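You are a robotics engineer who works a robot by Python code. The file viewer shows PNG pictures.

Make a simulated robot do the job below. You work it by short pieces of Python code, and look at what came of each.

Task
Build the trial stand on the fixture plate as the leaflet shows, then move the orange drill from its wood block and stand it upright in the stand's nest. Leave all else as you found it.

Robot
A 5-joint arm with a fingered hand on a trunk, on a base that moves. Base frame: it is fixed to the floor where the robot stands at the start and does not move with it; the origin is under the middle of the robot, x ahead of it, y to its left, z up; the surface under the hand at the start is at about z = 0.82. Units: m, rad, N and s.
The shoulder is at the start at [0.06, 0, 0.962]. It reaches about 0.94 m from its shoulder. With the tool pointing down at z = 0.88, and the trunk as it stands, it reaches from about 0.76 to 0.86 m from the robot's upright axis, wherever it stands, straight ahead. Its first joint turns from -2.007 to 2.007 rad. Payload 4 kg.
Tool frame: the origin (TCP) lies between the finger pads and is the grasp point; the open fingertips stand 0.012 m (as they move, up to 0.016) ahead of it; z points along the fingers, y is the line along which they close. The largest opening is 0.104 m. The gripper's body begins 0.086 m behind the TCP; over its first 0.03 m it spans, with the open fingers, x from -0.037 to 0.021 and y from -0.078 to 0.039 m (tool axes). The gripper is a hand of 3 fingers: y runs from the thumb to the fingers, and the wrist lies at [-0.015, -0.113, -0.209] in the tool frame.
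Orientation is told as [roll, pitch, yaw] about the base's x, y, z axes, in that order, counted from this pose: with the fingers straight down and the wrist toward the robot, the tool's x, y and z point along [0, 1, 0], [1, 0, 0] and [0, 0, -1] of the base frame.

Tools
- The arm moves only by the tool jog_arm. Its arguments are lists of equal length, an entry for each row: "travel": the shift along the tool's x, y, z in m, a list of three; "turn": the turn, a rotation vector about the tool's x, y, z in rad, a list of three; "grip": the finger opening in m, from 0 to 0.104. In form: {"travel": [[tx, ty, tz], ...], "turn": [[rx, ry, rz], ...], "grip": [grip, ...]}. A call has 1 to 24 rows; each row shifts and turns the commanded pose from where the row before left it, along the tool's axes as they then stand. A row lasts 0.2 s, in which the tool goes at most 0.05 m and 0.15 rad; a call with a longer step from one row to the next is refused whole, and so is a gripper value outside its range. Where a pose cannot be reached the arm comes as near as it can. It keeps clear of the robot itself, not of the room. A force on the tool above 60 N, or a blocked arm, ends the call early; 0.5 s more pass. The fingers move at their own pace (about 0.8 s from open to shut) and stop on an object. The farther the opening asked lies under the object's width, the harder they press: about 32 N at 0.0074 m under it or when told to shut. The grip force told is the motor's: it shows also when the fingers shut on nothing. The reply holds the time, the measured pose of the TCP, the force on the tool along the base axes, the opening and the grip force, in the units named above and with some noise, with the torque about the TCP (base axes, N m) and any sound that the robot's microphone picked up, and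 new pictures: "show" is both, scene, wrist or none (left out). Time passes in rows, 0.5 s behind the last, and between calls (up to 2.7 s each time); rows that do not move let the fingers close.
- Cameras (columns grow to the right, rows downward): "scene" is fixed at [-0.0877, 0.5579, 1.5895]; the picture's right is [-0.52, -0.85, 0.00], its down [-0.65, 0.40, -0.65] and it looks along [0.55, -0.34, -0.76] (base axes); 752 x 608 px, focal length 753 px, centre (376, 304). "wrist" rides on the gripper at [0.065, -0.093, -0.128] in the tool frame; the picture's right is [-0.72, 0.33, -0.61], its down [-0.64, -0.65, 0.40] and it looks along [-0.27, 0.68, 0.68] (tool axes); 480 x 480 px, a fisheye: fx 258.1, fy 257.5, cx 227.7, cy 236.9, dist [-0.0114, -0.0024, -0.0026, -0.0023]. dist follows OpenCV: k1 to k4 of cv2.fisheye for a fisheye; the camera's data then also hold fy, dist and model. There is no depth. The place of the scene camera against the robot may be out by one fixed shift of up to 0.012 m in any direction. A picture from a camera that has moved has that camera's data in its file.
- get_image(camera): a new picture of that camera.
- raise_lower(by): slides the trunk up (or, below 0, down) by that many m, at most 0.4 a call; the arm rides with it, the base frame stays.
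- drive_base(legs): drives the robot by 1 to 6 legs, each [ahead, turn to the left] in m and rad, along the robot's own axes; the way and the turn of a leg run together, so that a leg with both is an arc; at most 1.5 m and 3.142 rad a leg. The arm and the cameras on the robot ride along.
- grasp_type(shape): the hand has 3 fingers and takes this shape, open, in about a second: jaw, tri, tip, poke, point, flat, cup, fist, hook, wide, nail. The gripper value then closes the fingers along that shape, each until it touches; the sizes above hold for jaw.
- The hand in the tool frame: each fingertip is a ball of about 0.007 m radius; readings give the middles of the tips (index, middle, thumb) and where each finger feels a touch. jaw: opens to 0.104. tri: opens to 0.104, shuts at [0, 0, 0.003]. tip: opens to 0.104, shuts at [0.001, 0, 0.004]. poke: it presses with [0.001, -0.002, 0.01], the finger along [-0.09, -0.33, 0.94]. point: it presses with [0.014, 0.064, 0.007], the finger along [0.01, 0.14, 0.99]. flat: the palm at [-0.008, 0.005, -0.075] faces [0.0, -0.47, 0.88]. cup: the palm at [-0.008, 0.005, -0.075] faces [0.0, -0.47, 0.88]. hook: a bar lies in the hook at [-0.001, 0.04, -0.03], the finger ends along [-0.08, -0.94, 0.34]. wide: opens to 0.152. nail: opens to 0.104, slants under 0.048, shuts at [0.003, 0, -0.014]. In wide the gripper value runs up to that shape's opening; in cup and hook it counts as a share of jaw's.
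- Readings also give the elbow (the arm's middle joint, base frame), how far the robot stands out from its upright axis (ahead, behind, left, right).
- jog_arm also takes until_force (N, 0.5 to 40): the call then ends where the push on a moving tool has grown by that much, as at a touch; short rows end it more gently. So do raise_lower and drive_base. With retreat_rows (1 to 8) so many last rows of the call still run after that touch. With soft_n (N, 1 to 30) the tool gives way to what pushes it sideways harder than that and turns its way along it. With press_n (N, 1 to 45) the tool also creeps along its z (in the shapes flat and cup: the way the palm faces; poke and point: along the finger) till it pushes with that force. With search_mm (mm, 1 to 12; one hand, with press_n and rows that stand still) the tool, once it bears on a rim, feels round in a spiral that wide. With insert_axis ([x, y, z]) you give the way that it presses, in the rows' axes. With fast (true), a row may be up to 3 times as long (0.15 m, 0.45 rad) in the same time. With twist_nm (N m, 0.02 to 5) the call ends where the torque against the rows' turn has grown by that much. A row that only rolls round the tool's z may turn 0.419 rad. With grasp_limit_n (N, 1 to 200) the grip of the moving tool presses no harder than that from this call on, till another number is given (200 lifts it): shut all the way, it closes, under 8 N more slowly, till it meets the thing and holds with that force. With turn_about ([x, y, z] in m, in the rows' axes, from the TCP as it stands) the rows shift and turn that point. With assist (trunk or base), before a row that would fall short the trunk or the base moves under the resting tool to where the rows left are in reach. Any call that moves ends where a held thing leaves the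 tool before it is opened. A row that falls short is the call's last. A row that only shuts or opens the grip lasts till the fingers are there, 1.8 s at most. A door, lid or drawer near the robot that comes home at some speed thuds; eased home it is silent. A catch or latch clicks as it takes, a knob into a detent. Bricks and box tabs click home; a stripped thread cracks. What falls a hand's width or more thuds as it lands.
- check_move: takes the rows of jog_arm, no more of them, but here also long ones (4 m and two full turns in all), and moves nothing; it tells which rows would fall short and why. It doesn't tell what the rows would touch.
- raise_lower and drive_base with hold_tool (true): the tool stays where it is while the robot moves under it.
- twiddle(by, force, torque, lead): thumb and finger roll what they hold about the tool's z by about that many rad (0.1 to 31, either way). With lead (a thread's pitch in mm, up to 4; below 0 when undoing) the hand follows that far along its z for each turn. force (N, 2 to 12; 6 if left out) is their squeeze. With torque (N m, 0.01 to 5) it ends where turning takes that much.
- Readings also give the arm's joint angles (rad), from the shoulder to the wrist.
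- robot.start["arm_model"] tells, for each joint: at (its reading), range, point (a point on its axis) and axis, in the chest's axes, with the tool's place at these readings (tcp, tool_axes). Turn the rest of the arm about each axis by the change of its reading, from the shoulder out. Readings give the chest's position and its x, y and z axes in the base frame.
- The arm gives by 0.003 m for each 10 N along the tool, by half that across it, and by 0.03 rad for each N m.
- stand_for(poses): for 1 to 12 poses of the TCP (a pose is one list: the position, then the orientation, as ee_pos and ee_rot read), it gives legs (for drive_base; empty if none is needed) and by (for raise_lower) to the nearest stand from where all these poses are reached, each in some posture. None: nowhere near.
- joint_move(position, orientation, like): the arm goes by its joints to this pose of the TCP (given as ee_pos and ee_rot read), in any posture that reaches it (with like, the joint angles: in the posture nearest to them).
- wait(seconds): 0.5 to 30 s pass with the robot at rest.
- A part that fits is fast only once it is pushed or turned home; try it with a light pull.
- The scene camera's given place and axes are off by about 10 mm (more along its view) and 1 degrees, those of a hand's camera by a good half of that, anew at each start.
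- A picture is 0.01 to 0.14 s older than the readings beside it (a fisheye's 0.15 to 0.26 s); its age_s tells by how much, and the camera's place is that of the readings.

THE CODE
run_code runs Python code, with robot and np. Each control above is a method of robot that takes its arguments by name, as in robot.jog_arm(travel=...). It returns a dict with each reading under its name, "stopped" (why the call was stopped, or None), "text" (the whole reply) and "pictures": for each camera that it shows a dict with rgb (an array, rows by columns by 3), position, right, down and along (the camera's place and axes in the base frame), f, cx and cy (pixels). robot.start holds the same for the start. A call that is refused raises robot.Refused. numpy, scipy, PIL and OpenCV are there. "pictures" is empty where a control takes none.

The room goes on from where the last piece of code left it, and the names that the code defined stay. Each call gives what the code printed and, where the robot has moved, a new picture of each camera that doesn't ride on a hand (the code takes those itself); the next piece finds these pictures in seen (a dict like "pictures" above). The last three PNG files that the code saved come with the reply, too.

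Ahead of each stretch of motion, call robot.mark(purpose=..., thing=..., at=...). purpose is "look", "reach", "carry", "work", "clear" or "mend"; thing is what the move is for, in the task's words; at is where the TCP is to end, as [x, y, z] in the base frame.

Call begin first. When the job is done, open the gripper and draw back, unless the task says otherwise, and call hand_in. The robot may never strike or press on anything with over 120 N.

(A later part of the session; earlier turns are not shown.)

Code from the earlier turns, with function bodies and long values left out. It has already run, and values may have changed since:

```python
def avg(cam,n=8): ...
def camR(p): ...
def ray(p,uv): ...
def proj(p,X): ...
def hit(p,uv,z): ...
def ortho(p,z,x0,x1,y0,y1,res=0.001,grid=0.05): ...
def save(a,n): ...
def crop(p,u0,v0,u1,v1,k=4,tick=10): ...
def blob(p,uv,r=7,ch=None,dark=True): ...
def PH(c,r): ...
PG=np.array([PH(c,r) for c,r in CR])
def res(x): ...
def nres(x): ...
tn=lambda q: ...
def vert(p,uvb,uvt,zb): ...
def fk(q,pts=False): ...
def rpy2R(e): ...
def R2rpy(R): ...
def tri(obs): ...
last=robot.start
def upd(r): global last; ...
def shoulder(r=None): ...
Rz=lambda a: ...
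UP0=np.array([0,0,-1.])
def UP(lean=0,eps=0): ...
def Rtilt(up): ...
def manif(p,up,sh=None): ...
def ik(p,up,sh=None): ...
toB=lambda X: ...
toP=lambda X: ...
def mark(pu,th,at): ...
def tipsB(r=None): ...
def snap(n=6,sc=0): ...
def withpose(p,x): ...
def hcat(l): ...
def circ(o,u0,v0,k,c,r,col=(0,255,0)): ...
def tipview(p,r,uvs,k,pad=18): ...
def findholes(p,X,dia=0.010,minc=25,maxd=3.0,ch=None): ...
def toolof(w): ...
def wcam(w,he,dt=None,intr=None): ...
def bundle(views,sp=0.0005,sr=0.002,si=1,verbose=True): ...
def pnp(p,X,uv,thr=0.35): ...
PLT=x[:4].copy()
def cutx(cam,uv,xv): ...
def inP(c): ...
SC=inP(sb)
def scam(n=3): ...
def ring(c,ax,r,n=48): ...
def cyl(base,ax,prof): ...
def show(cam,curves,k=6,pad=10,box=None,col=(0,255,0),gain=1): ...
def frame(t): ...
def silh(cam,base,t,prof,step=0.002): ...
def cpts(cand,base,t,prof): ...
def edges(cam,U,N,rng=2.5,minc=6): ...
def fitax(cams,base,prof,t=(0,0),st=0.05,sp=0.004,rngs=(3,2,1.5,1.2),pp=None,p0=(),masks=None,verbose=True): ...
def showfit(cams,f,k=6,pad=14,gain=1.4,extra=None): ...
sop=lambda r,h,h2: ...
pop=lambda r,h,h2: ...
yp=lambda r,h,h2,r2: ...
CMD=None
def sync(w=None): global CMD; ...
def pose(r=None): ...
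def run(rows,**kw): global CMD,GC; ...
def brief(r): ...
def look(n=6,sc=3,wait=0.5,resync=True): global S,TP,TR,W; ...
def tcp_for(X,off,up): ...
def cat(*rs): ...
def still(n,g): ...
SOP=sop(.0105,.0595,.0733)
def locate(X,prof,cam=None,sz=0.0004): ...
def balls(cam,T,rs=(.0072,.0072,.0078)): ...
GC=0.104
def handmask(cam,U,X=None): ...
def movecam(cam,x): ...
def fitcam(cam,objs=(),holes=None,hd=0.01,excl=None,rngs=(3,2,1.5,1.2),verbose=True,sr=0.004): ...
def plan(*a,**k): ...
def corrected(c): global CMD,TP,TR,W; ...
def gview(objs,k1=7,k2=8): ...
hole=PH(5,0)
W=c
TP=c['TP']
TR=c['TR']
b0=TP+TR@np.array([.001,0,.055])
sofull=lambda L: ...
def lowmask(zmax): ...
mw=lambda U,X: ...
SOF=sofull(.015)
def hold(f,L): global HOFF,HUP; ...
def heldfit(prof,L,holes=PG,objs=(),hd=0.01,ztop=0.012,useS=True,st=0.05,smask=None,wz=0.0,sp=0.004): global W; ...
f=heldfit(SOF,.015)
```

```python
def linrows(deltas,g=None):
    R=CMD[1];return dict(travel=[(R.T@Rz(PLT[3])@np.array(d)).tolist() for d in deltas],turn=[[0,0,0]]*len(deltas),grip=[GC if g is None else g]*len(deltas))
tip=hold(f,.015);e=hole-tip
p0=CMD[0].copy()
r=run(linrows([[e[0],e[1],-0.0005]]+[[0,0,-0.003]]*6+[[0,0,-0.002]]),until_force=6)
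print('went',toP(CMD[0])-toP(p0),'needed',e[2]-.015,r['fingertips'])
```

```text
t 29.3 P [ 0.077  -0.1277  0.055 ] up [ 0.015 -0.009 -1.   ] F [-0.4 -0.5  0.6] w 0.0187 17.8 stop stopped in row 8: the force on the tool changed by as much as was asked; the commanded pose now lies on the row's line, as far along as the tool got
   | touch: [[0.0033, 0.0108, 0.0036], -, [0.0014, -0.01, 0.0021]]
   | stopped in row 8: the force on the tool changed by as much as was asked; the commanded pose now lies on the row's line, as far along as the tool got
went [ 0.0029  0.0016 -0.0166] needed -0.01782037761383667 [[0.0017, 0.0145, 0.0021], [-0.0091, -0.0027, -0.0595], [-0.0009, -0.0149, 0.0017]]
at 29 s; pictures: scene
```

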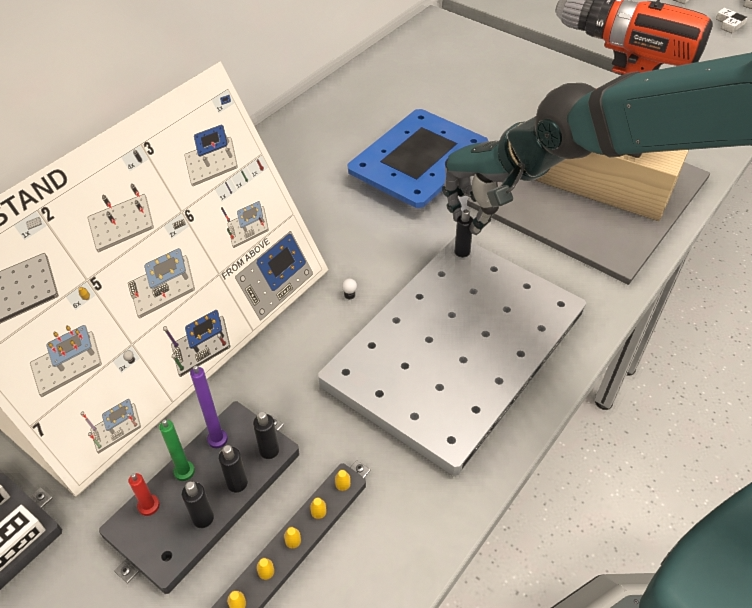

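```python
look(6,4,wait=0.5);brief(last)
HOFF0=HOFF.copy()
c=fitcam(W,[],PG)
f=fitax([c,S],hole+[0,0,.001],SOP,masks=[lambda U,X:handmask(c,U)&(X[:,2]<.055),lambda U,X:(X[:,2]<.043)|(X[:,2]>.067)])
save(showfit([c,S],f,7,10),'c1.png')
```

```text
t 29.8 P [ 0.077  -0.1273  0.055 ] up [ 0.015 -0.01  -1.   ] F [-1.3  1.3  2.7] w 0.0175 19.2 stop None
   | mean force: [-0.33, -0.37, 1.18]
   | touch: [[0.0004, 0.01, 0.0027], -, [0.0005, -0.0099, 0.0025]]
camfit d [-0.0015 -0.0011  0.0014] rot [-0.0032  0.0035 -0.0028] n 0 9 med 0.62 sd [0.0004 0.0002 0.0005]
fit [ 0.0758 -0.1252  0.0013] tilt [0.006 0.008] bias [-0. -0.] [] n [51, 75] med px 0.10 sd [0.0002 0.0002 0.0004 0.0039 0.0039]
at 30 s; pictures: scene, c1.png
```

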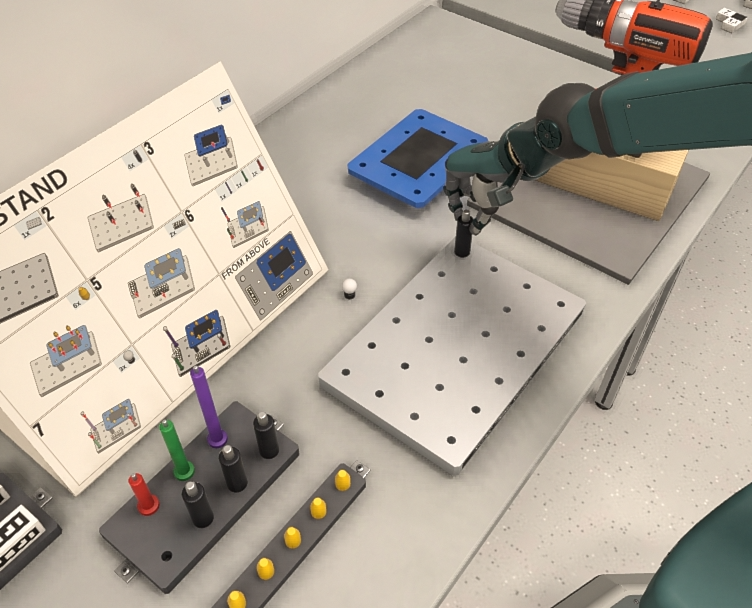

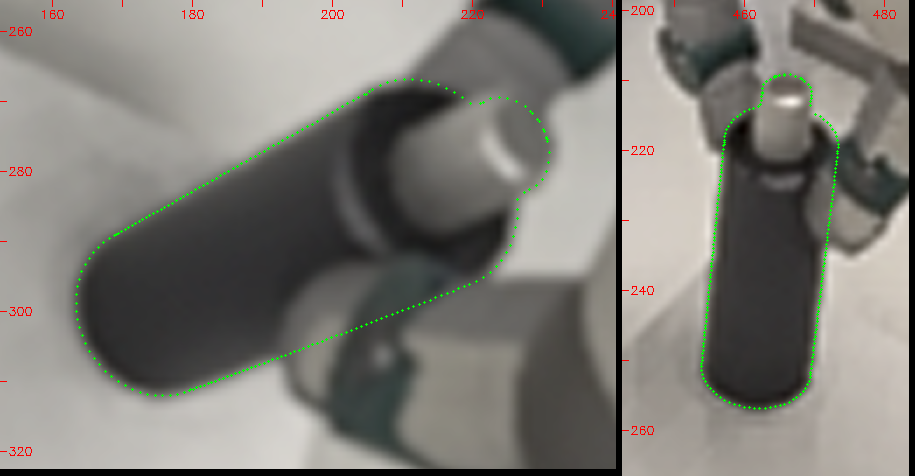

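```python
mark('work','black standoff',CMD[0])
r=run(still(5,GC),press_n=12);print(r['fingertips'])
look(6,4,wait=0,resync=False)
f=fitax([S],hole+[0,0,.001],SOP,sp=np.array([.0001,.0001,.003]),masks=[lambda U,X:(X[:,2]<.043)|(X[:,2]>.067)])
```

```text
t 31.3 P [ 0.0761 -0.1283  0.0522] up [ 0.014 -0.006 -1.   ] F [-0.5 -0.1  6.9] w 0.0169 26.3 stop None
   | mean force: [-0.87, -1.25, 7.68]
   | touch: [[0.0019, 0.009, 0.0026], -, [-0.0049, -0.0097, 0.0013]]
[[0.0025, 0.0118, 0.0034], [-0.0091, -0.0027, -0.0595], [-0.0068, -0.0131, 0.0008]]
fit [ 0.0751 -0.125   0.0008] tilt [0.01 0.01] bias [-0.] [] n [75] med px 0.08 sd [0.0001 0.0001 0.0003 0.0042 0.006 ]
at 31 s; pictures: scene
```

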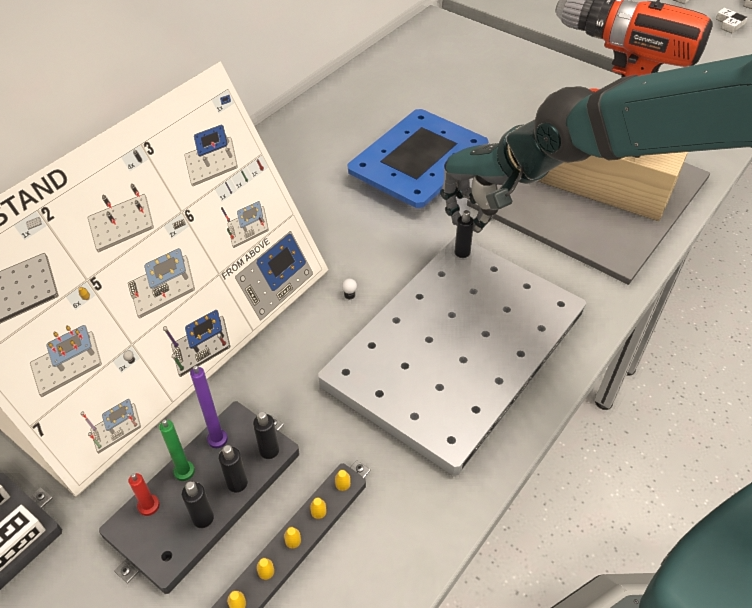

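```python
r=run(cat(linrows([[0,0,.002]]*3),still(3,GC)));print(r['fingertips'])
look(6,4,wait=0,resync=False)
f=fitax([S],hole+[0,0,.002],SOP,sp=np.array([.0001,.0001,.003]),masks=[lambda U,X:(X[:,2]<.043)|(X[:,2]>.067)])
```

```text
t 33.0 P [ 0.076  -0.1298  0.0546] up [ 0.017 -0.013 -1.   ] F [-1.4 -6.1  2.4] w 0.0132 3.4 stop None
   | mean force: [0.36, -6.52, 0.66]
   | touch: [[0.0046, 0.0075, 0.003], -, [0.0046, -0.0063, 0.0023]]
[[0.001, 0.0116, 0.0026], [-0.0091, -0.0027, -0.0595], [0.0018, -0.0107, 0.0017]]
fit [ 0.0773 -0.125  -0.0004] tilt [ 0.037 -0.121] bias [-0.01] [] n [54] med px 0.25 sd [0.0002 0.0001 0.0004 0.0078 0.0119]
at 33 s; pictures: scene
```

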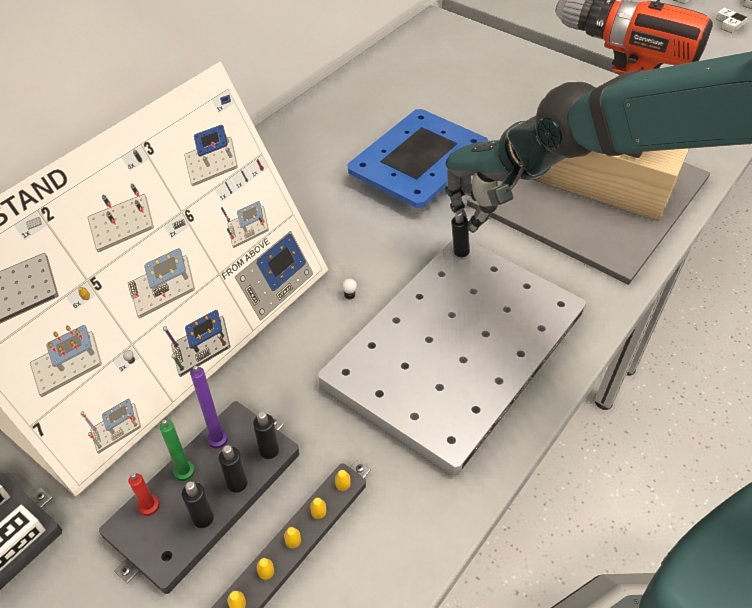

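```python
mark('clear','black standoff',CMD[0]+[0,0,.04])
r=run(cat(still(1,0.022),still(1,0.036)))
look(6,6,wait=0.5)
f=fitax([S],hole+[0,0,.001],SOP,sp=np.array([.0003,.0003,.003]),masks=[lambda U,X:(X[:,2]<.043)|(X[:,2]>.067)])
c=fitcam(W,[],PG)
f=fitax([c,S],hole+[0,0,.001],SOP,masks=[lambda U,X:handmask(c,U),lambda U,X:(X[:,2]<.043)|(X[:,2]>.067)])
print(c['TR'].T@(f['base']+frame(f['t'])[:,2]*.05-c['TP']),last['fingertips'])
save(showfit([c,S],f,8,16),'c1.png')
```

```text
t 35.4 P [ 0.076  -0.1301  0.0547] up [ 0.015 -0.013 -1.   ] F [0.5 0.3 0. ] w 0.0364 0.2 stop None
   | mean force: [0.01, -0.69, 0.47]
fit [ 0.0754 -0.1249  0.0013] tilt [-0.008  0.009] bias [-0.02] [] n [76] med px 0.06 sd [0.0002 0.0003 0.0005 0.0043 0.0057]
camfit d [-0.     -0.0007  0.0014] rot [-0.0005  0.0036 -0.0016] n 0 8 med 0.46 sd [0.0004 0.0002 0.0005]
fit [ 0.0754 -0.1247  0.0015] tilt [-0.009  0.009] bias [-0.1  -0.02] [] n [69, 77] med px 0.09 sd [0.0001 0.0002 0.0003 0.003  0.0031]
[ 0.0059 -0.0026  0.0047] [[0.0003, 0.0249, 0.0038], [-0.0077, -0.0044, -0.0476], [-0.0006, -0.0256, 0.0029]]
at 36 s; pictures: scene, c1.png
```

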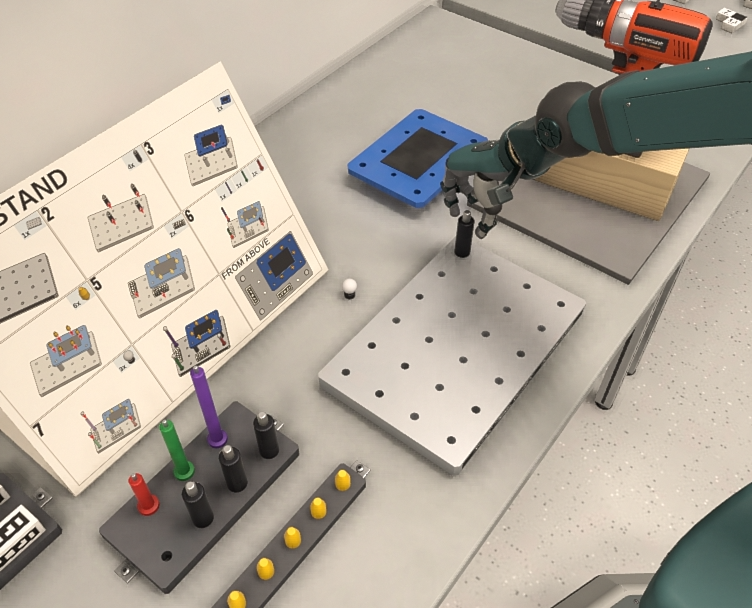

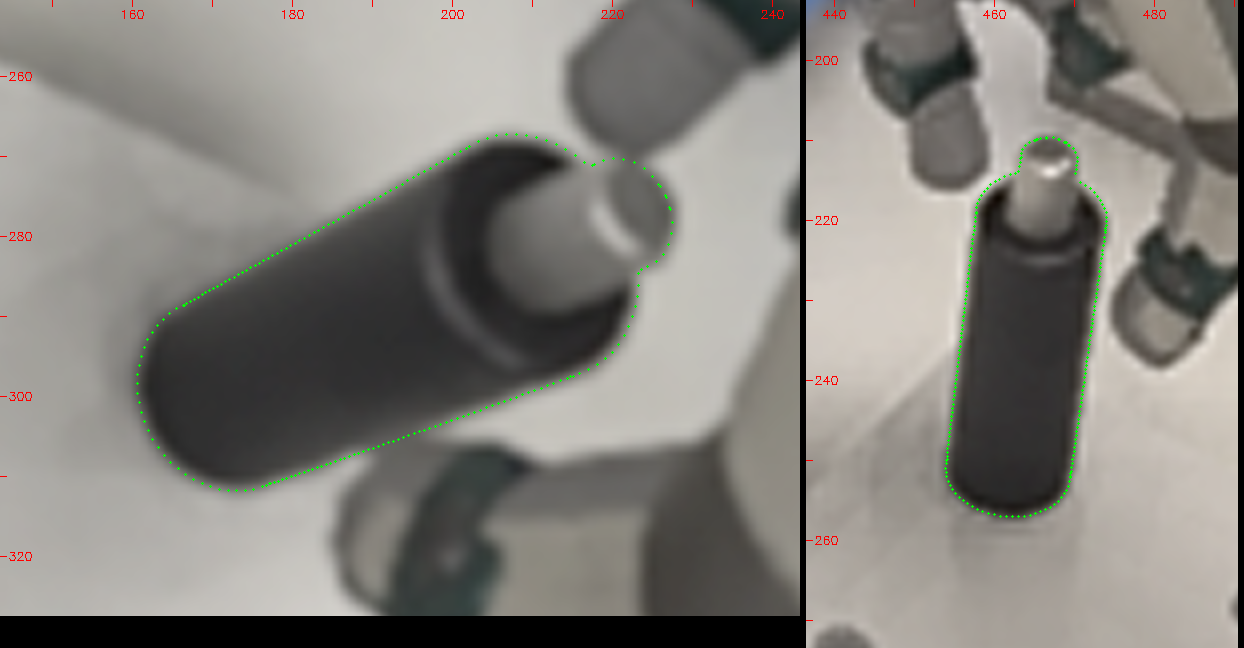

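```python
S=scam(8)
hb=blob(S,(166.3,555.7),8.5);print(hb)
X=hit(SC,hb[:2],-0.007)[0];print(X, 2*hb[2]*np.linalg.norm(X-SC['position'])/753)
S00=dict(SC)
for sp in(.00002,.0003):
    f=fitax([S00],X+[0,0,.001],SOP,sp=np.array([sp,sp,.003]));print('rack offset',f['base']-X)
    f=fitax([S],hole+[0,0,.001],SOP,sp=np.array([sp,sp,.003]),masks=[lambda U,X:(X[:,2]<.043)|(X[:,2]>.067)]);print('plate offset',f['base']-hole)
save(hcat([crop(S,450,235,476,262,24),crop(S,152,540,180,570,22),crop(S00,150,540,180,570,22)]),'c1.png')
```

```text
[166.3255 555.5907   5.1478  80.7475]
[ 0.078   0.4049 -0.007 ] 0.011217245491858797
fit [ 0.078   0.4049 -0.0074] tilt [ 0.012 -0.004] bias [-0.35] [] n [94] med px 0.17 sd [0.     0.     0.0004 0.0053 0.0023]
rack offset [-0.     -0.     -0.0004]
fit [ 0.0754 -0.125   0.0012] tilt [-0.006  0.008] bias [-0.02] [] n [76] med px 0.07 sd [0.0001 0.     0.0003 0.0044 0.0057]
plate offset [0.0004 0.     0.0012]
fit [ 0.0779  0.4047 -0.0075] tilt [0.015 0.   ] bias [-0.34] [] n [96] med px 0.18 sd [0.0003 0.0002 0.0008 0.0052 0.0034]
rack offset [-0.0001 -0.0002 -0.0005]
fit [ 0.0754 -0.1249  0.0013] tilt [-0.006  0.009] bias [-0.03] [] n [76] med px 0.06 sd [0.0002 0.0003 0.0005 0.0045 0.0057]
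plate offset [0.0004 0.0001 0.0013]
at 36 s; pictures: c1.png
```

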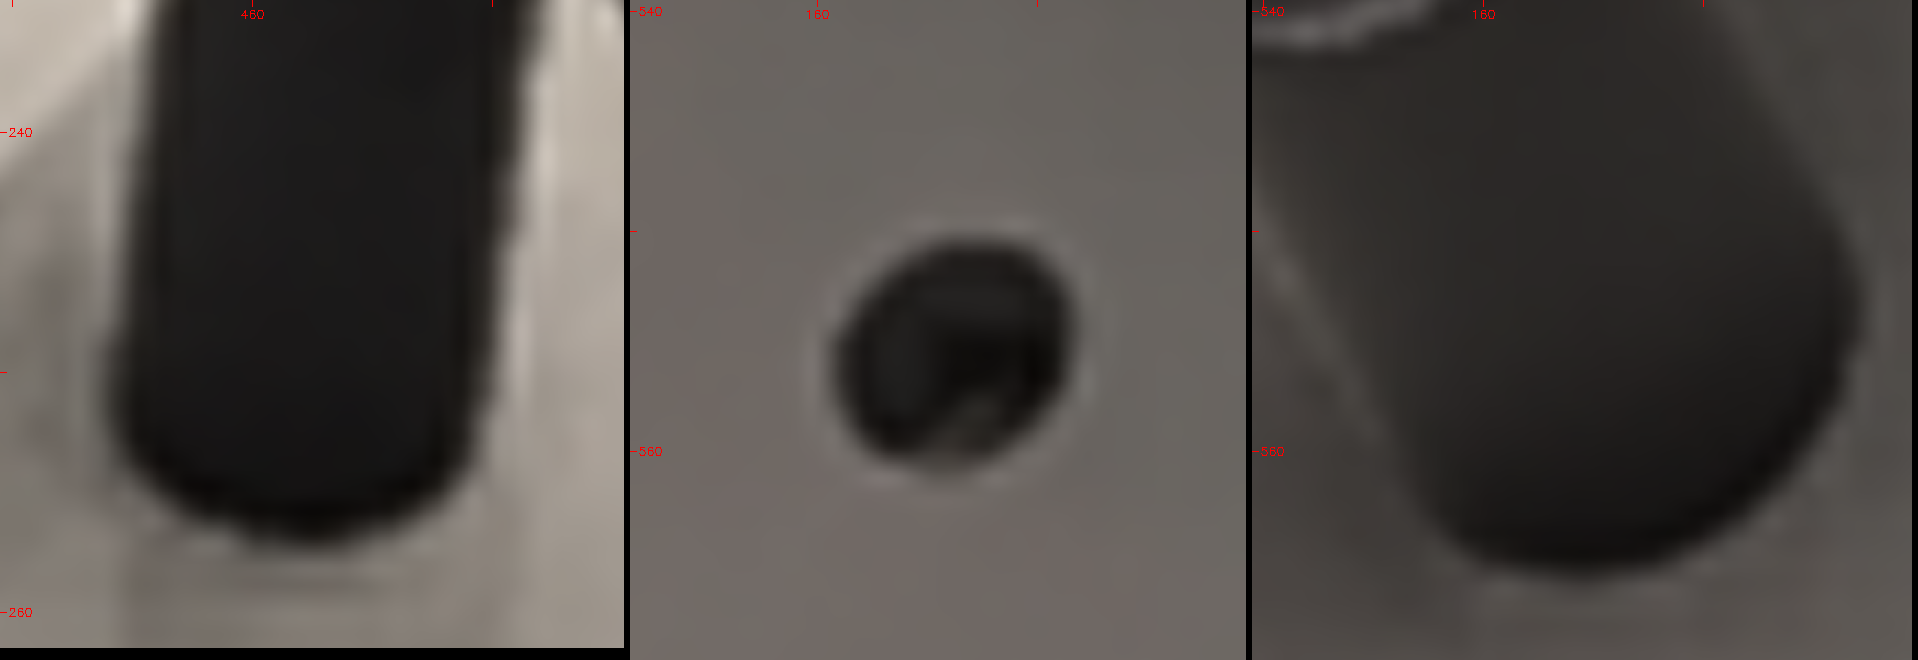

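```python
corrected(c)
TIPO=np.array([0.001,0,0.011])
top=hole+[0,0,.0745]
g=tcp_for(top+[0,0,0.004],TIPO,UP0)
mark('work','black standoff',g-[0,0,.005])
rows=plan([CMD[0]+[0,0,0.02],g+[0,0,0.002]],v=0.08,blend=0.01)
run(cat(rows,still(1,0.003)))
look(6,3,wait=0.5);c=fitcam(W,[],PG);print(last['fingertips'],c['TR'].T@(top-c['TP']))
W=c;save(gview([(hole+[0,0,.0012],(0,0),SOP)]),'c1.png')
```

```text
t 39.0 P [ 0.0751 -0.1233  0.0895] up [ 0.005  0.001 -1.   ] F [0.3 0.3 0.2] w 0.0045 0.0 stop None
camfit d [-0.0006 -0.0012  0.0008] rot [-0.0018 -0.0006 -0.0004] n 0 10 med 0.39 sd [0.0003 0.0003 0.0003]
[[0.0006, 0.0082, 0.0045], [-0.0089, -0.004, -0.0466], [-0.0006, -0.0089, 0.0033]] [-0.0005  0.0006  0.0158]
at 39 s; pictures: scene, c1.png
```

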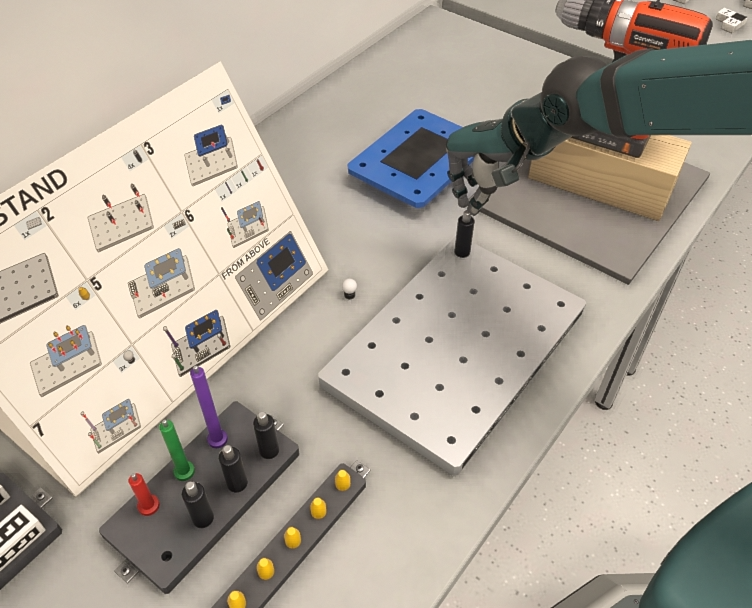

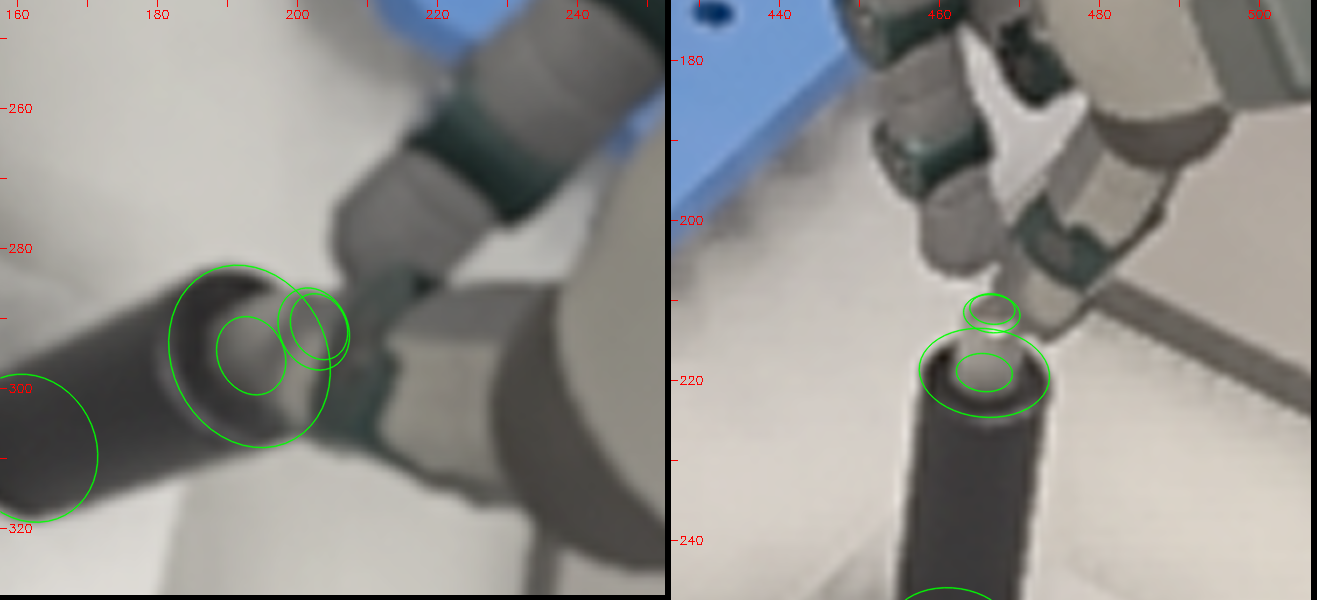

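```python
r=run(still(10,GC),press_n=22);print(r['fingertips'])
look(4,6,wait=0,resync=False)
f=fitax([S],hole+[0,0,.001],SOP,sp=np.array([.0003,.0003,.003]),masks=[lambda U,X:(X[:,2]<.052)])
save(crop(S,445,190,495,265,10),'c1.png')
```

```text
t 41.6 P [ 0.0767 -0.1226  0.0683] up [ 0.005  0.016 -1.   ] F [ 2.   3.4 21.4] w 0.0049 0.1 stop None
   | mean force: [0.42, 1.96, 10.57]
   | touch: [[-0.0009, 0.0098, 0.0086], -, [0.0006, -0.0085, 0.0074]]
[[0.0017, 0.0083, 0.0033], [-0.0089, -0.004, -0.0466], [-0.0006, -0.0106, 0.0028]]
fit [ 0.0748 -0.1251  0.0019] tilt [-0.013 -0.028] bias [-0.04] [] n [68] med px 0.08 sd [0.0002 0.0003 0.0006 0.025  0.048 ]
at 42 s; pictures: scene, c1.png
```

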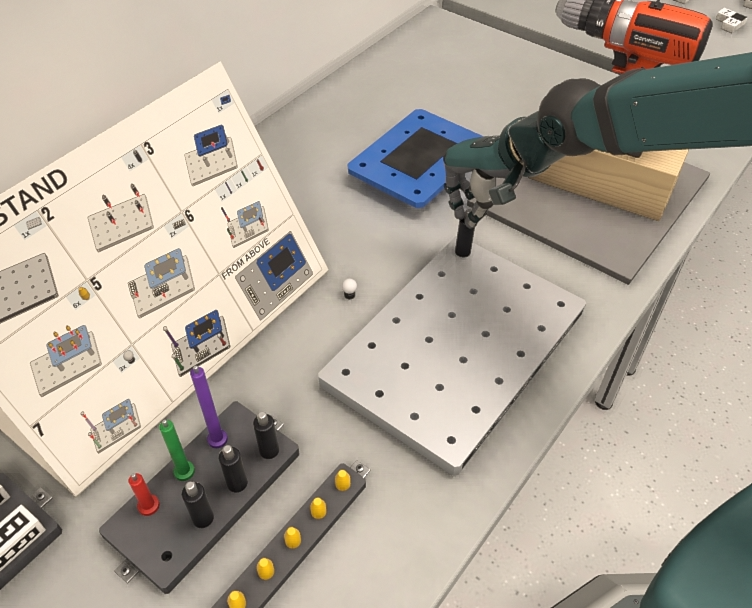

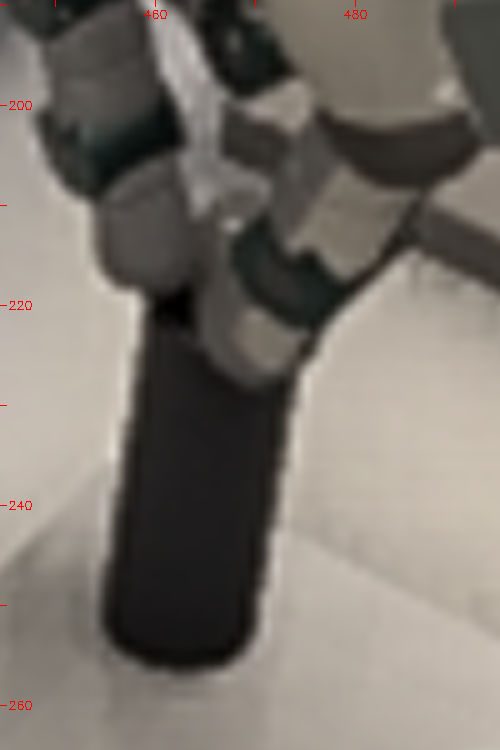

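```python
mark('clear','black standoff',CMD[0]+[0,0,.03])
run(plan([CMD[0]+[0,0,0.028]],v=0.08,grip=0.036,gspan=(0.2,1)))
look(6,8,wait=0.5);c=fitcam(W,[],PG)
f=fitax([S],hole+[0,0,.001],SOP,sp=np.array([.0003,.0003,.003]))
f=fitax([c,S],hole+[0,0,.001],SOP,masks=[lambda U,X:handmask(c,U),None])
save(hcat([showfit([c,S],f,8,10),crop(S,450,235,476,262,18)]),'c1.png')
```

```text
t 42.7 P [ 0.0733 -0.1235  0.0865] up [-0.004 -0.015 -1.   ] F [0.3 0.2 0.4] w 0.0354 0.1 stop None
camfit d [-0.0003 -0.0002  0.0008] rot [-0.003  -0.0009  0.0001] n 0 11 med 0.46 sd [0.0003 0.0004 0.0004]
fit [ 0.0752 -0.1249  0.0008] tilt [-0.006  0.006] bias [-0.02] [] n [108] med px 0.08 sd [0.0002 0.0003 0.0005 0.004  0.0066]
fit [ 0.0752 -0.1247  0.0012] tilt [-0.01   0.005] bias [-0.03 -0.02] [] n [75, 107] med px 0.11 sd [0.0002 0.0002 0.0003 0.0026 0.0029]
at 43 s; pictures: scene, c1.png
```

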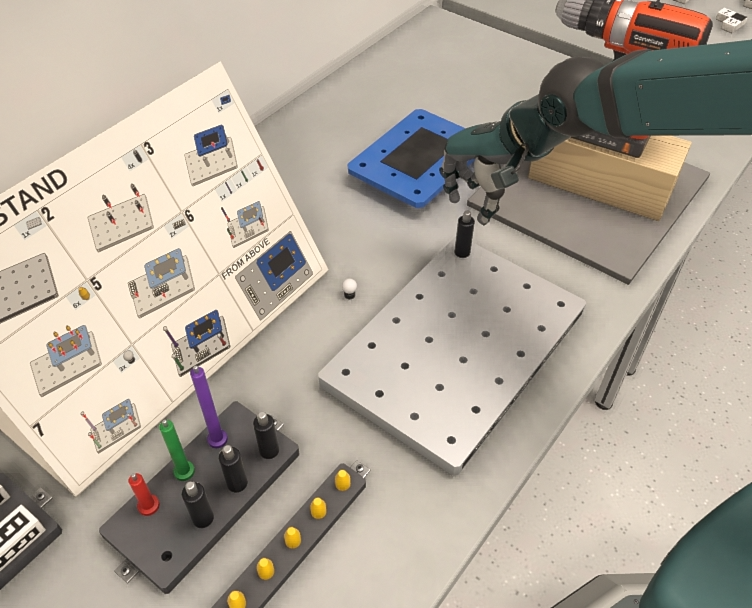

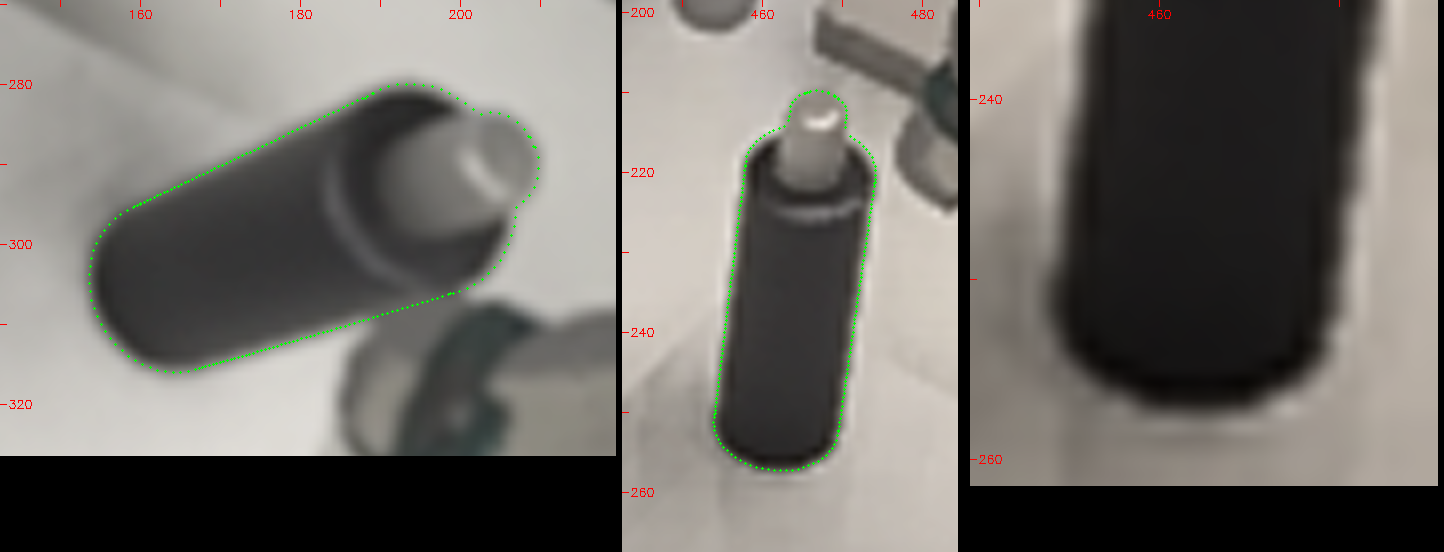

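```python
corrected(c)
GO=np.array([0.0005,0.0,0.004])
g=tcp_for(hole+[0,0,.051],GO,UP0)
mark('work','black standoff',g)
run(plan([g],v=0.06))
look(4,0,wait=0.5);c=fitcam(W,[],PG);print(c['TR'].T@(hole+[0,0,.051]-c['TP']))
r=run(cat(still(1,0.027),still(1,0.0)),grasp_limit_n=9);print(r['fingertips'])
```

```text
t 44.1 P [ 0.077  -0.1264  0.0536] up [-0.002 -0.003 -1.   ] F [-0.9 -1.2 -0.4] w 0.0363 0.1 stop None
camfit d [-0.0005 -0.0005  0.0012] rot [-0.0039  0.0014 -0.0021] n 0 9 med 0.44 sd [0.0002 0.0002 0.0004]
[ 0.0016 -0.0017  0.004 ]
t 46.3 P [ 0.0767 -0.1264  0.0536] up [-0.002 -0.003 -1.   ] F [-0.8 -1.1  0.1] w 0.0179 7.5 stop None
   | mean force: [0.03, -0.15, 0.14]
   | touch: [[0.0021, 0.0085, 0.004], -, [0.0021, -0.0117, 0.0033]]
[[0.001, 0.0137, 0.0037], [-0.0088, -0.0034, -0.0508], [0.0002, -0.0182, 0.0034]]
at 46 s; pictures: scene
```

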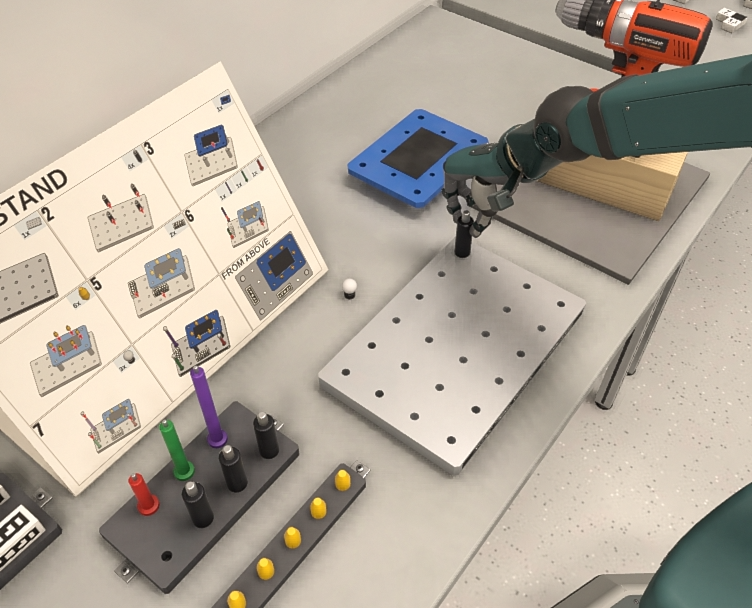

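```python
r=run(linrows([[0,0,.0015]]*4),until_force=4);print(r['fingertips'])
look(4,6,wait=0.5);brief(last)
f=fitax([S],hole+[0,0,.002],SOP,sp=np.array([.0003,.0003,.004]),rngs=(4,3,2,1.5),masks=[lambda U,X:(X[:,2]<.043)|(X[:,2]>.067)])
save(crop(S,445,190,495,265,8),'c1.png')
```

```text
t 47.6 P [ 0.0762 -0.1264  0.0587] up [-0.002 -0.002 -1.   ] F [ 0.  -0.8 -1.2] w 0.0153 9.1 stop None
   | touch: [[0.0022, 0.0104, 0.0041], -, [0.0023, -0.011, 0.0029]]
[[0.0006, 0.0146, 0.0039], [-0.0089, -0.0022, -0.0597], [0.0005, -0.0174, 0.0032]]
t 48.1 P [ 0.0762 -0.1262  0.0587] up [-0.002 -0.002 -1.   ] F [ 0.6 -0.4 -1.4] w 0.0153 9.0 stop None
   | mean force: [-0.15, -0.19, -0.61]
   | touch: [[0.0018, 0.0109, 0.0033], -, [0.0024, -0.0111, 0.0029]]
fit [ 0.0752 -0.1249  0.0064] tilt [-0.024  0.103] bias [-0.03] [] n [69] med px 0.11 sd [0.0002 0.0003 0.0005 0.0056 0.0066]
at 48 s; pictures: scene, c1.png
```

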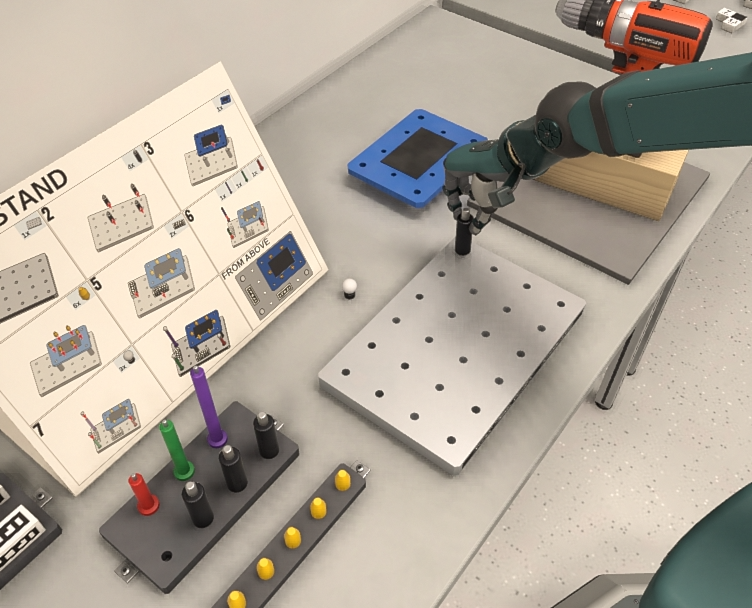

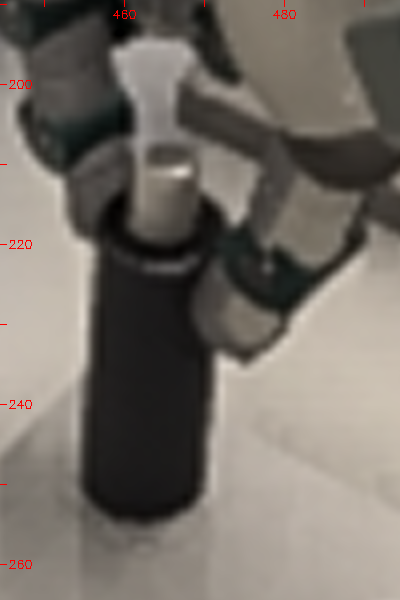

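```python
c=fitcam(W,[],PG)
f=fitax([c,S],hole+[0,0,.006],SOP,t=(0,.02),masks=[lambda U,X:handmask(c,U)&(X[:,2]<.06),lambda U,X:(X[:,2]<.046)|(X[:,2]>.072)],rngs=(4,3,2,1.5))
print(c['TR'].T@(f['base']+frame(f['t'])[:,2]*.05-c['TP']),last['fingertips'])
T=np.array(last['fingertips'])@c['TR'].T+c['TP']
a=showfit([c],f,9,12,extra=balls(c,T)[::2]);b=showfit([S],f,11,10,extra=balls(S,T)[::2]);save(hcat([a,b]),'c1.png')
```

```text
camfit d [-0.0005  0.0002  0.0015] rot [-0.0016  0.0035  0.    ] n 0 9 med 0.50 sd [0.0003 0.0002 0.0004]
fit [ 0.0748 -0.124   0.0069] tilt [0.01  0.036] bias [-0.05 -0.  ] [] n [47, 73] med px 0.09 sd [0.0002 0.0002 0.0004 0.0044 0.0037]
[ 0.0036 -0.0013  0.0033] [[0.0006, 0.0146, 0.0039], [-0.0089, -0.0022, -0.0597], [0.0005, -0.0174, 0.0032]]
at 48 s; pictures: c1.png
```

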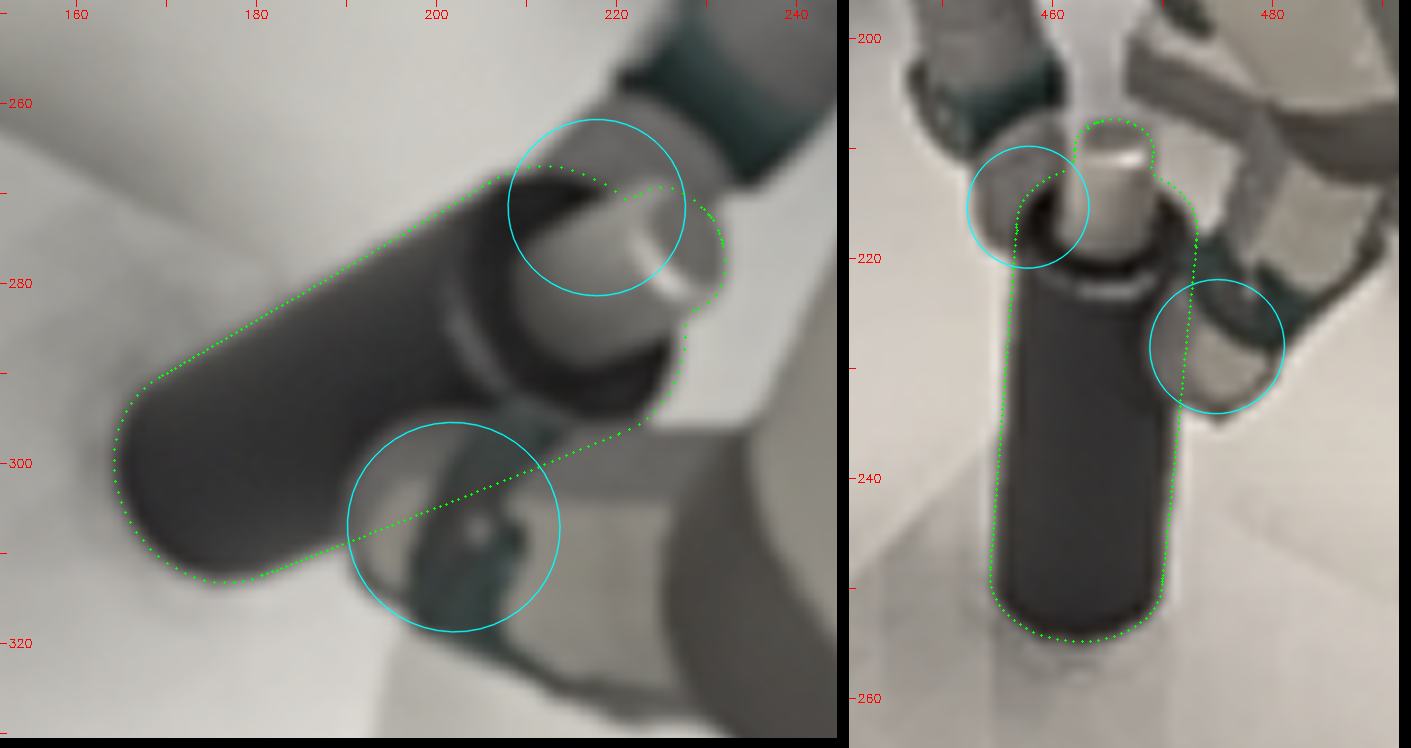

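```python
hold(f,.015)
mark('work','black standoff',CMD[0]-[0,0,.006])
run(plan([CMD[0]+[0,0,0.011],tcp_for(hole+[0,0,0.005],HOFF,HUP)],ups=[CMD[1].T@[0,0,1],HUP],v=0.04,blend=0.002))
look(6,3,wait=0.6)
f=heldfit(SOF,.015);print(last['fingertips'])
```

```text
t 49.5 P [ 0.0755 -0.1292  0.0722] up [ 0.032 -0.001 -0.999] F [ 0.2  0.3 -1.8] w 0.0152 9.2 stop None
   | touch: [[0.0023, 0.0099, 0.0037], -, [0.0015, -0.0113, 0.0034]]
camfit d [0.0006 0.0011 0.0011] rot [-0.0007 -0.0008 -0.0018] n 0 10 med 0.42 sd [0.0003 0.0002 0.0003]
fit [ 0.0761 -0.1243  0.0199] tilt [ 0.002 -0.006] bias [-0.05 -0.  ] [] n [48, 87] med px 0.11 sd [0.0002 0.0002 0.0004 0.0037 0.004 ]
tip [ 0.076  -0.1242  0.0049] in tool [ 0.0023 -0.0013  0.0533] [ 0.027  0.003 -1.   ]
[[0.0006, 0.0146, 0.0039], [-0.0089, -0.0022, -0.0597], [-0.0002, -0.0171, 0.0031]]
at 50 s; pictures: scene
```

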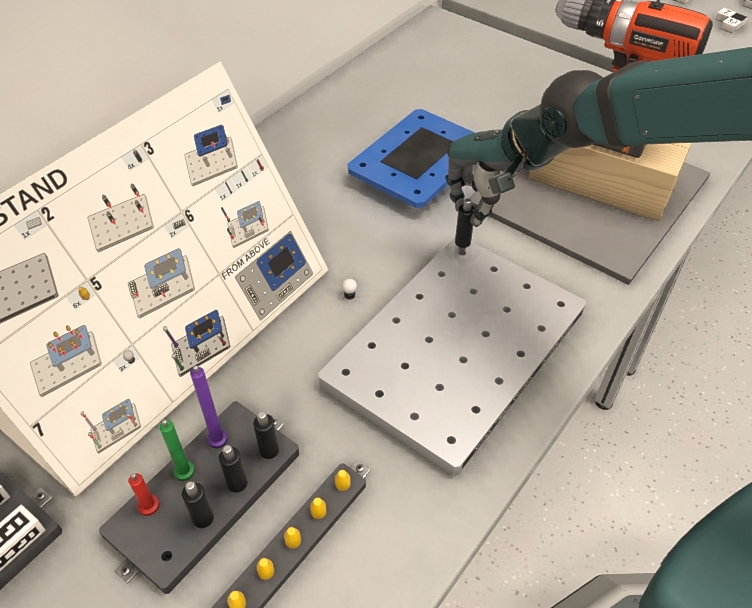

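```python
tip=hold(f,.015);e=hole-tip;p0=CMD[0].copy()
r=run(linrows([[e[0],e[1],-0.002]]+[[0,0,-0.004]]*4+[[0,0,-0.002]]*4),until_force=10)
print('went',toP(CMD[0])-toP(p0),'needed',e[2]-.014,r['fingertips'])
look(4,6,wait=0.5);brief(last);c=fitcam(W,[],PG)
f=fitax([c,S],hole+[0,0,.001],SOP,masks=[lambda U,X:handmask(c,U)&(X[:,2]<.055),lambda U,X:(X[:,2]<.043)|(X[:,2]>.067)])
```

```text
t 52.3 P [ 0.075  -0.1298  0.0501] up [ 0.031  0.005 -1.   ] F [-0.2 -1.3  6.7] w 0.0163 8.4 stop None
   | touch: [[0.0028, 0.0091, 0.004], -, [0.0012, -0.0118, 0.0032]]
went [-0.0005 -0.0002 -0.0219] needed -0.018940355380809903 [[-0.0003, 0.0143, 0.0047], [-0.0089, -0.0022, -0.0597], [-0.0002, -0.0171, 0.0031]]
t 52.8 P [ 0.075  -0.1299  0.0497] up [ 0.031  0.005 -1.   ] F [ 0.3 -0.4  7. ] w 0.0163 9.1 stop None
   | mean force: [-0.01, -1.26, 6.94]
   | touch: [[0.0018, 0.0084, 0.004], -, [0.0008, -0.0126, 0.0027]]
camfit d [0.0004 0.0001 0.001 ] rot [ 0.0006  0.0048 -0.0005] n 0 8 med 0.33 sd [0.0003 0.0002 0.0004]
fit [ 0.0752 -0.1252  0.0015] tilt [-0.006  0.013] bias [-0.01 -0.01] [] n [46, 74] med px 0.08 sd [0.0002 0.0002 0.0003 0.0044 0.004 ]
at 53 s; pictures: scene
```

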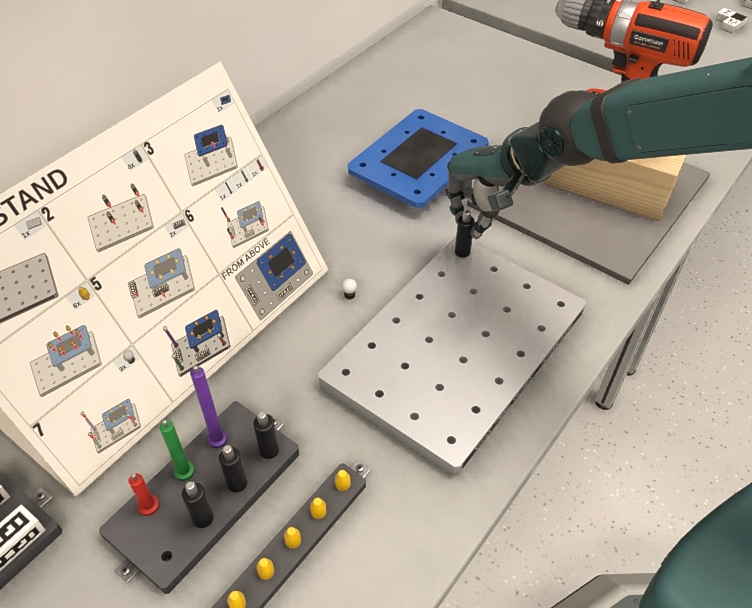

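```python
corrected(c);CMD=(CMD[0]-[0,0,0.002],CMD[1])
GO=np.array([-0.0002,0.0,0.004])
g=tcp_for(hole+[0,0,.070],GO,UP0)
run(cat(still(1,0.03)))
run(plan([g],v=0.06))
look(4,0,wait=0.5);c=fitcam(W,[],PG);print(c['TR'].T@(hole+[0,0,.07]-c['TP']))
```

```text
t 55.0 P [ 0.0749 -0.1298  0.0503] up [ 0.03   0.004 -1.   ] F [-0.  -0.4 -0.4] w 0.0309 0.1 stop None
   | mean force: [0.07, -0.07, 0.15]
t 56.0 P [ 0.0736 -0.1236  0.0702] up [ 0.002 -0.001 -1.   ] F [-0.9  0.2  0.6] w 0.0309 0.1 stop None
camfit d [ 0.0001 -0.      0.0023] rot [-0.0022 -0.0003 -0.0004] n 0 10 med 0.55 sd [0.0003 0.0002 0.0004]
[-0.0012  0.0013  0.0022]
at 56 s; pictures: scene
```

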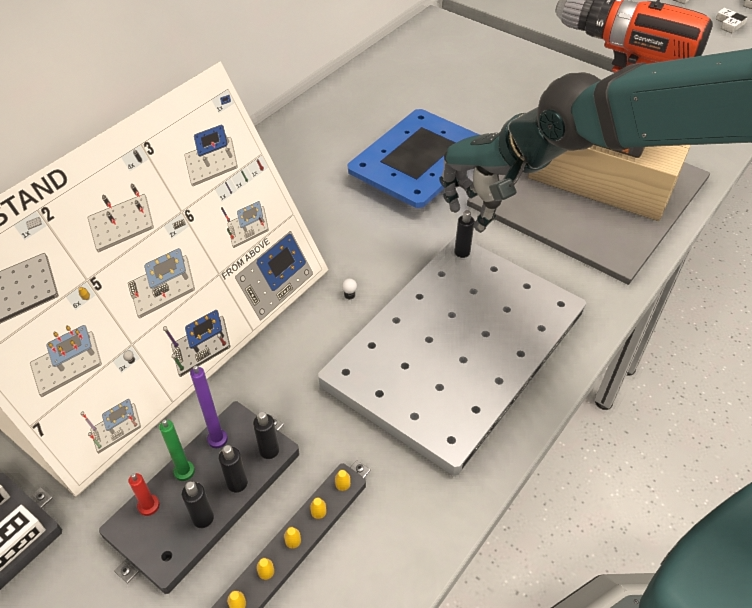

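```python
look(2,8,wait=0);f=fitax([S],hole+[0,0,.001],SOP,sp=np.array([.0003,.0003,.003]));Sb=S
r=run(cat(still(1,0.015),still(1,0.007)),grasp_limit_n=12);print(r['fingertips'])
r=run(still(9,GC),press_n=35);print(r['fingertips'])
look(4,6,wait=0,resync=False)
save(crop(S,445,190,495,265,8),'c1.png')
```

```text
fit [ 0.0754 -0.1249  0.0011] tilt [-0.003  0.005] bias [-0.05] [] n [107] med px 0.11 sd [0.0002 0.0003 0.0005 0.0041 0.0059]
t 58.2 P [ 0.0747 -0.1246  0.071 ] up [ 0.002 -0.003 -1.   ] F [-0.6 -0.1 -0.6] w 0.0105 11.8 stop None
   | mean force: [-0.31, -0.01, -0.03]
   | touch: [[0.0, 0.0035, 0.0027], -, [-0.0007, -0.0051, 0.0022]]
[[0.0007, 0.0098, 0.0033], [-0.0092, -0.0041, -0.0498], [-0.0004, -0.0111, 0.0021]]
t 60.1 P [ 0.0774 -0.1247  0.069 ] up [ 0.003  0.026 -1.   ] F [ 1.7 -0.4 33.3] w 0.0116 11.7 stop None
   | mean force: [1.0, 0.37, 26.25]
   | touch: [[-0.0003, 0.0058, 0.0084], -, [-0.0006, -0.0083, 0.0041]]
[[0.0006, 0.0072, 0.0021], [-0.0092, -0.0025, -0.0592], [0.0, -0.012, 0.0019]]
at 60 s; pictures: scene, c1.png
```

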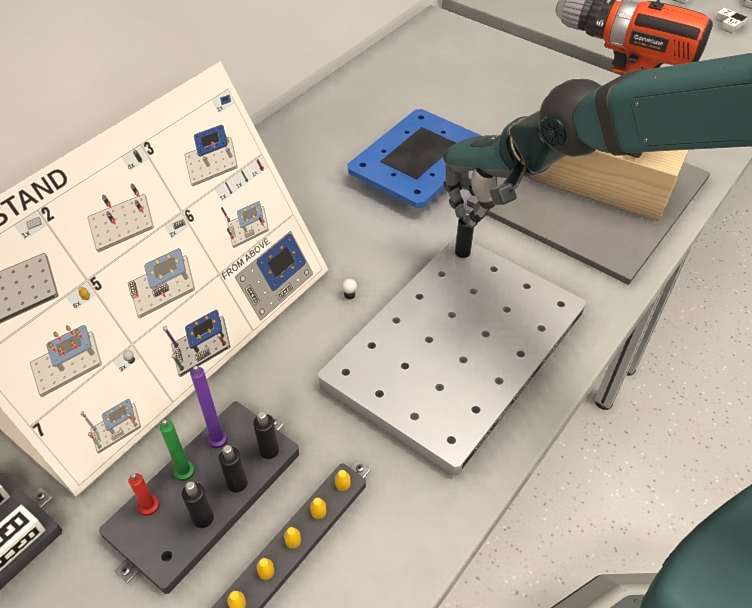

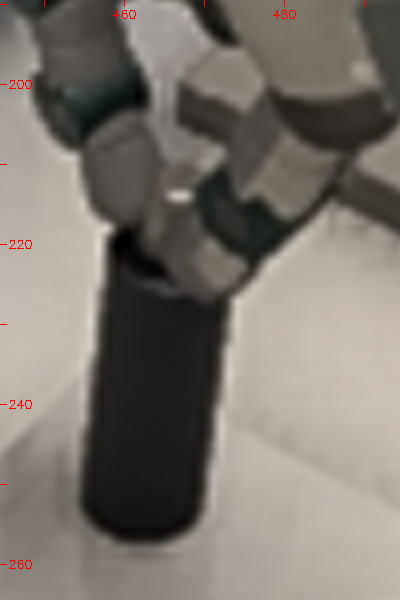

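```python
r=run(cat(linrows([[0,0,.004]]*3+[[0,0,.002]]*2),still(3,GC)));print(r['fingertips'])
look(4,6,wait=0);c=fitcam(W,[],PG)
f=fitax([c,S],hole+[0,0,.002],SOP,masks=[lambda U,X:handmask(c,U)&(X[:,2]<.055),lambda U,X:(X[:,2]<.055)],rngs=(4,3,2,1.5))
```

```text
t 61.8 P [ 0.0758 -0.1241  0.0697] up [ 0.004  0.004 -1.   ] F [1.2 0.2 6.4] w 0.0106 12.1 stop None
   | mean force: [0.94, 1.16, 5.18]
   | touch: [[-0.0001, 0.0061, 0.0057], -, [-0.0006, -0.0063, 0.0024]]
[[0.0012, 0.0081, 0.0025], [-0.0092, -0.0025, -0.0592], [0.0003, -0.0111, 0.0016]]
camfit d [-0.0002 -0.      0.0012] rot [-0.0048 -0.0002 -0.0014] n 0 10 med 0.41 sd [0.0003 0.0003 0.0004]
fit [ 0.0746 -0.1248  0.0017] tilt [-0.012  0.001] bias [-0.04 -0.03] [] n [60, 71] med px 0.09 sd [0.0002 0.0003 0.0004 0.0075 0.0099]
at 62 s; pictures: scene
```

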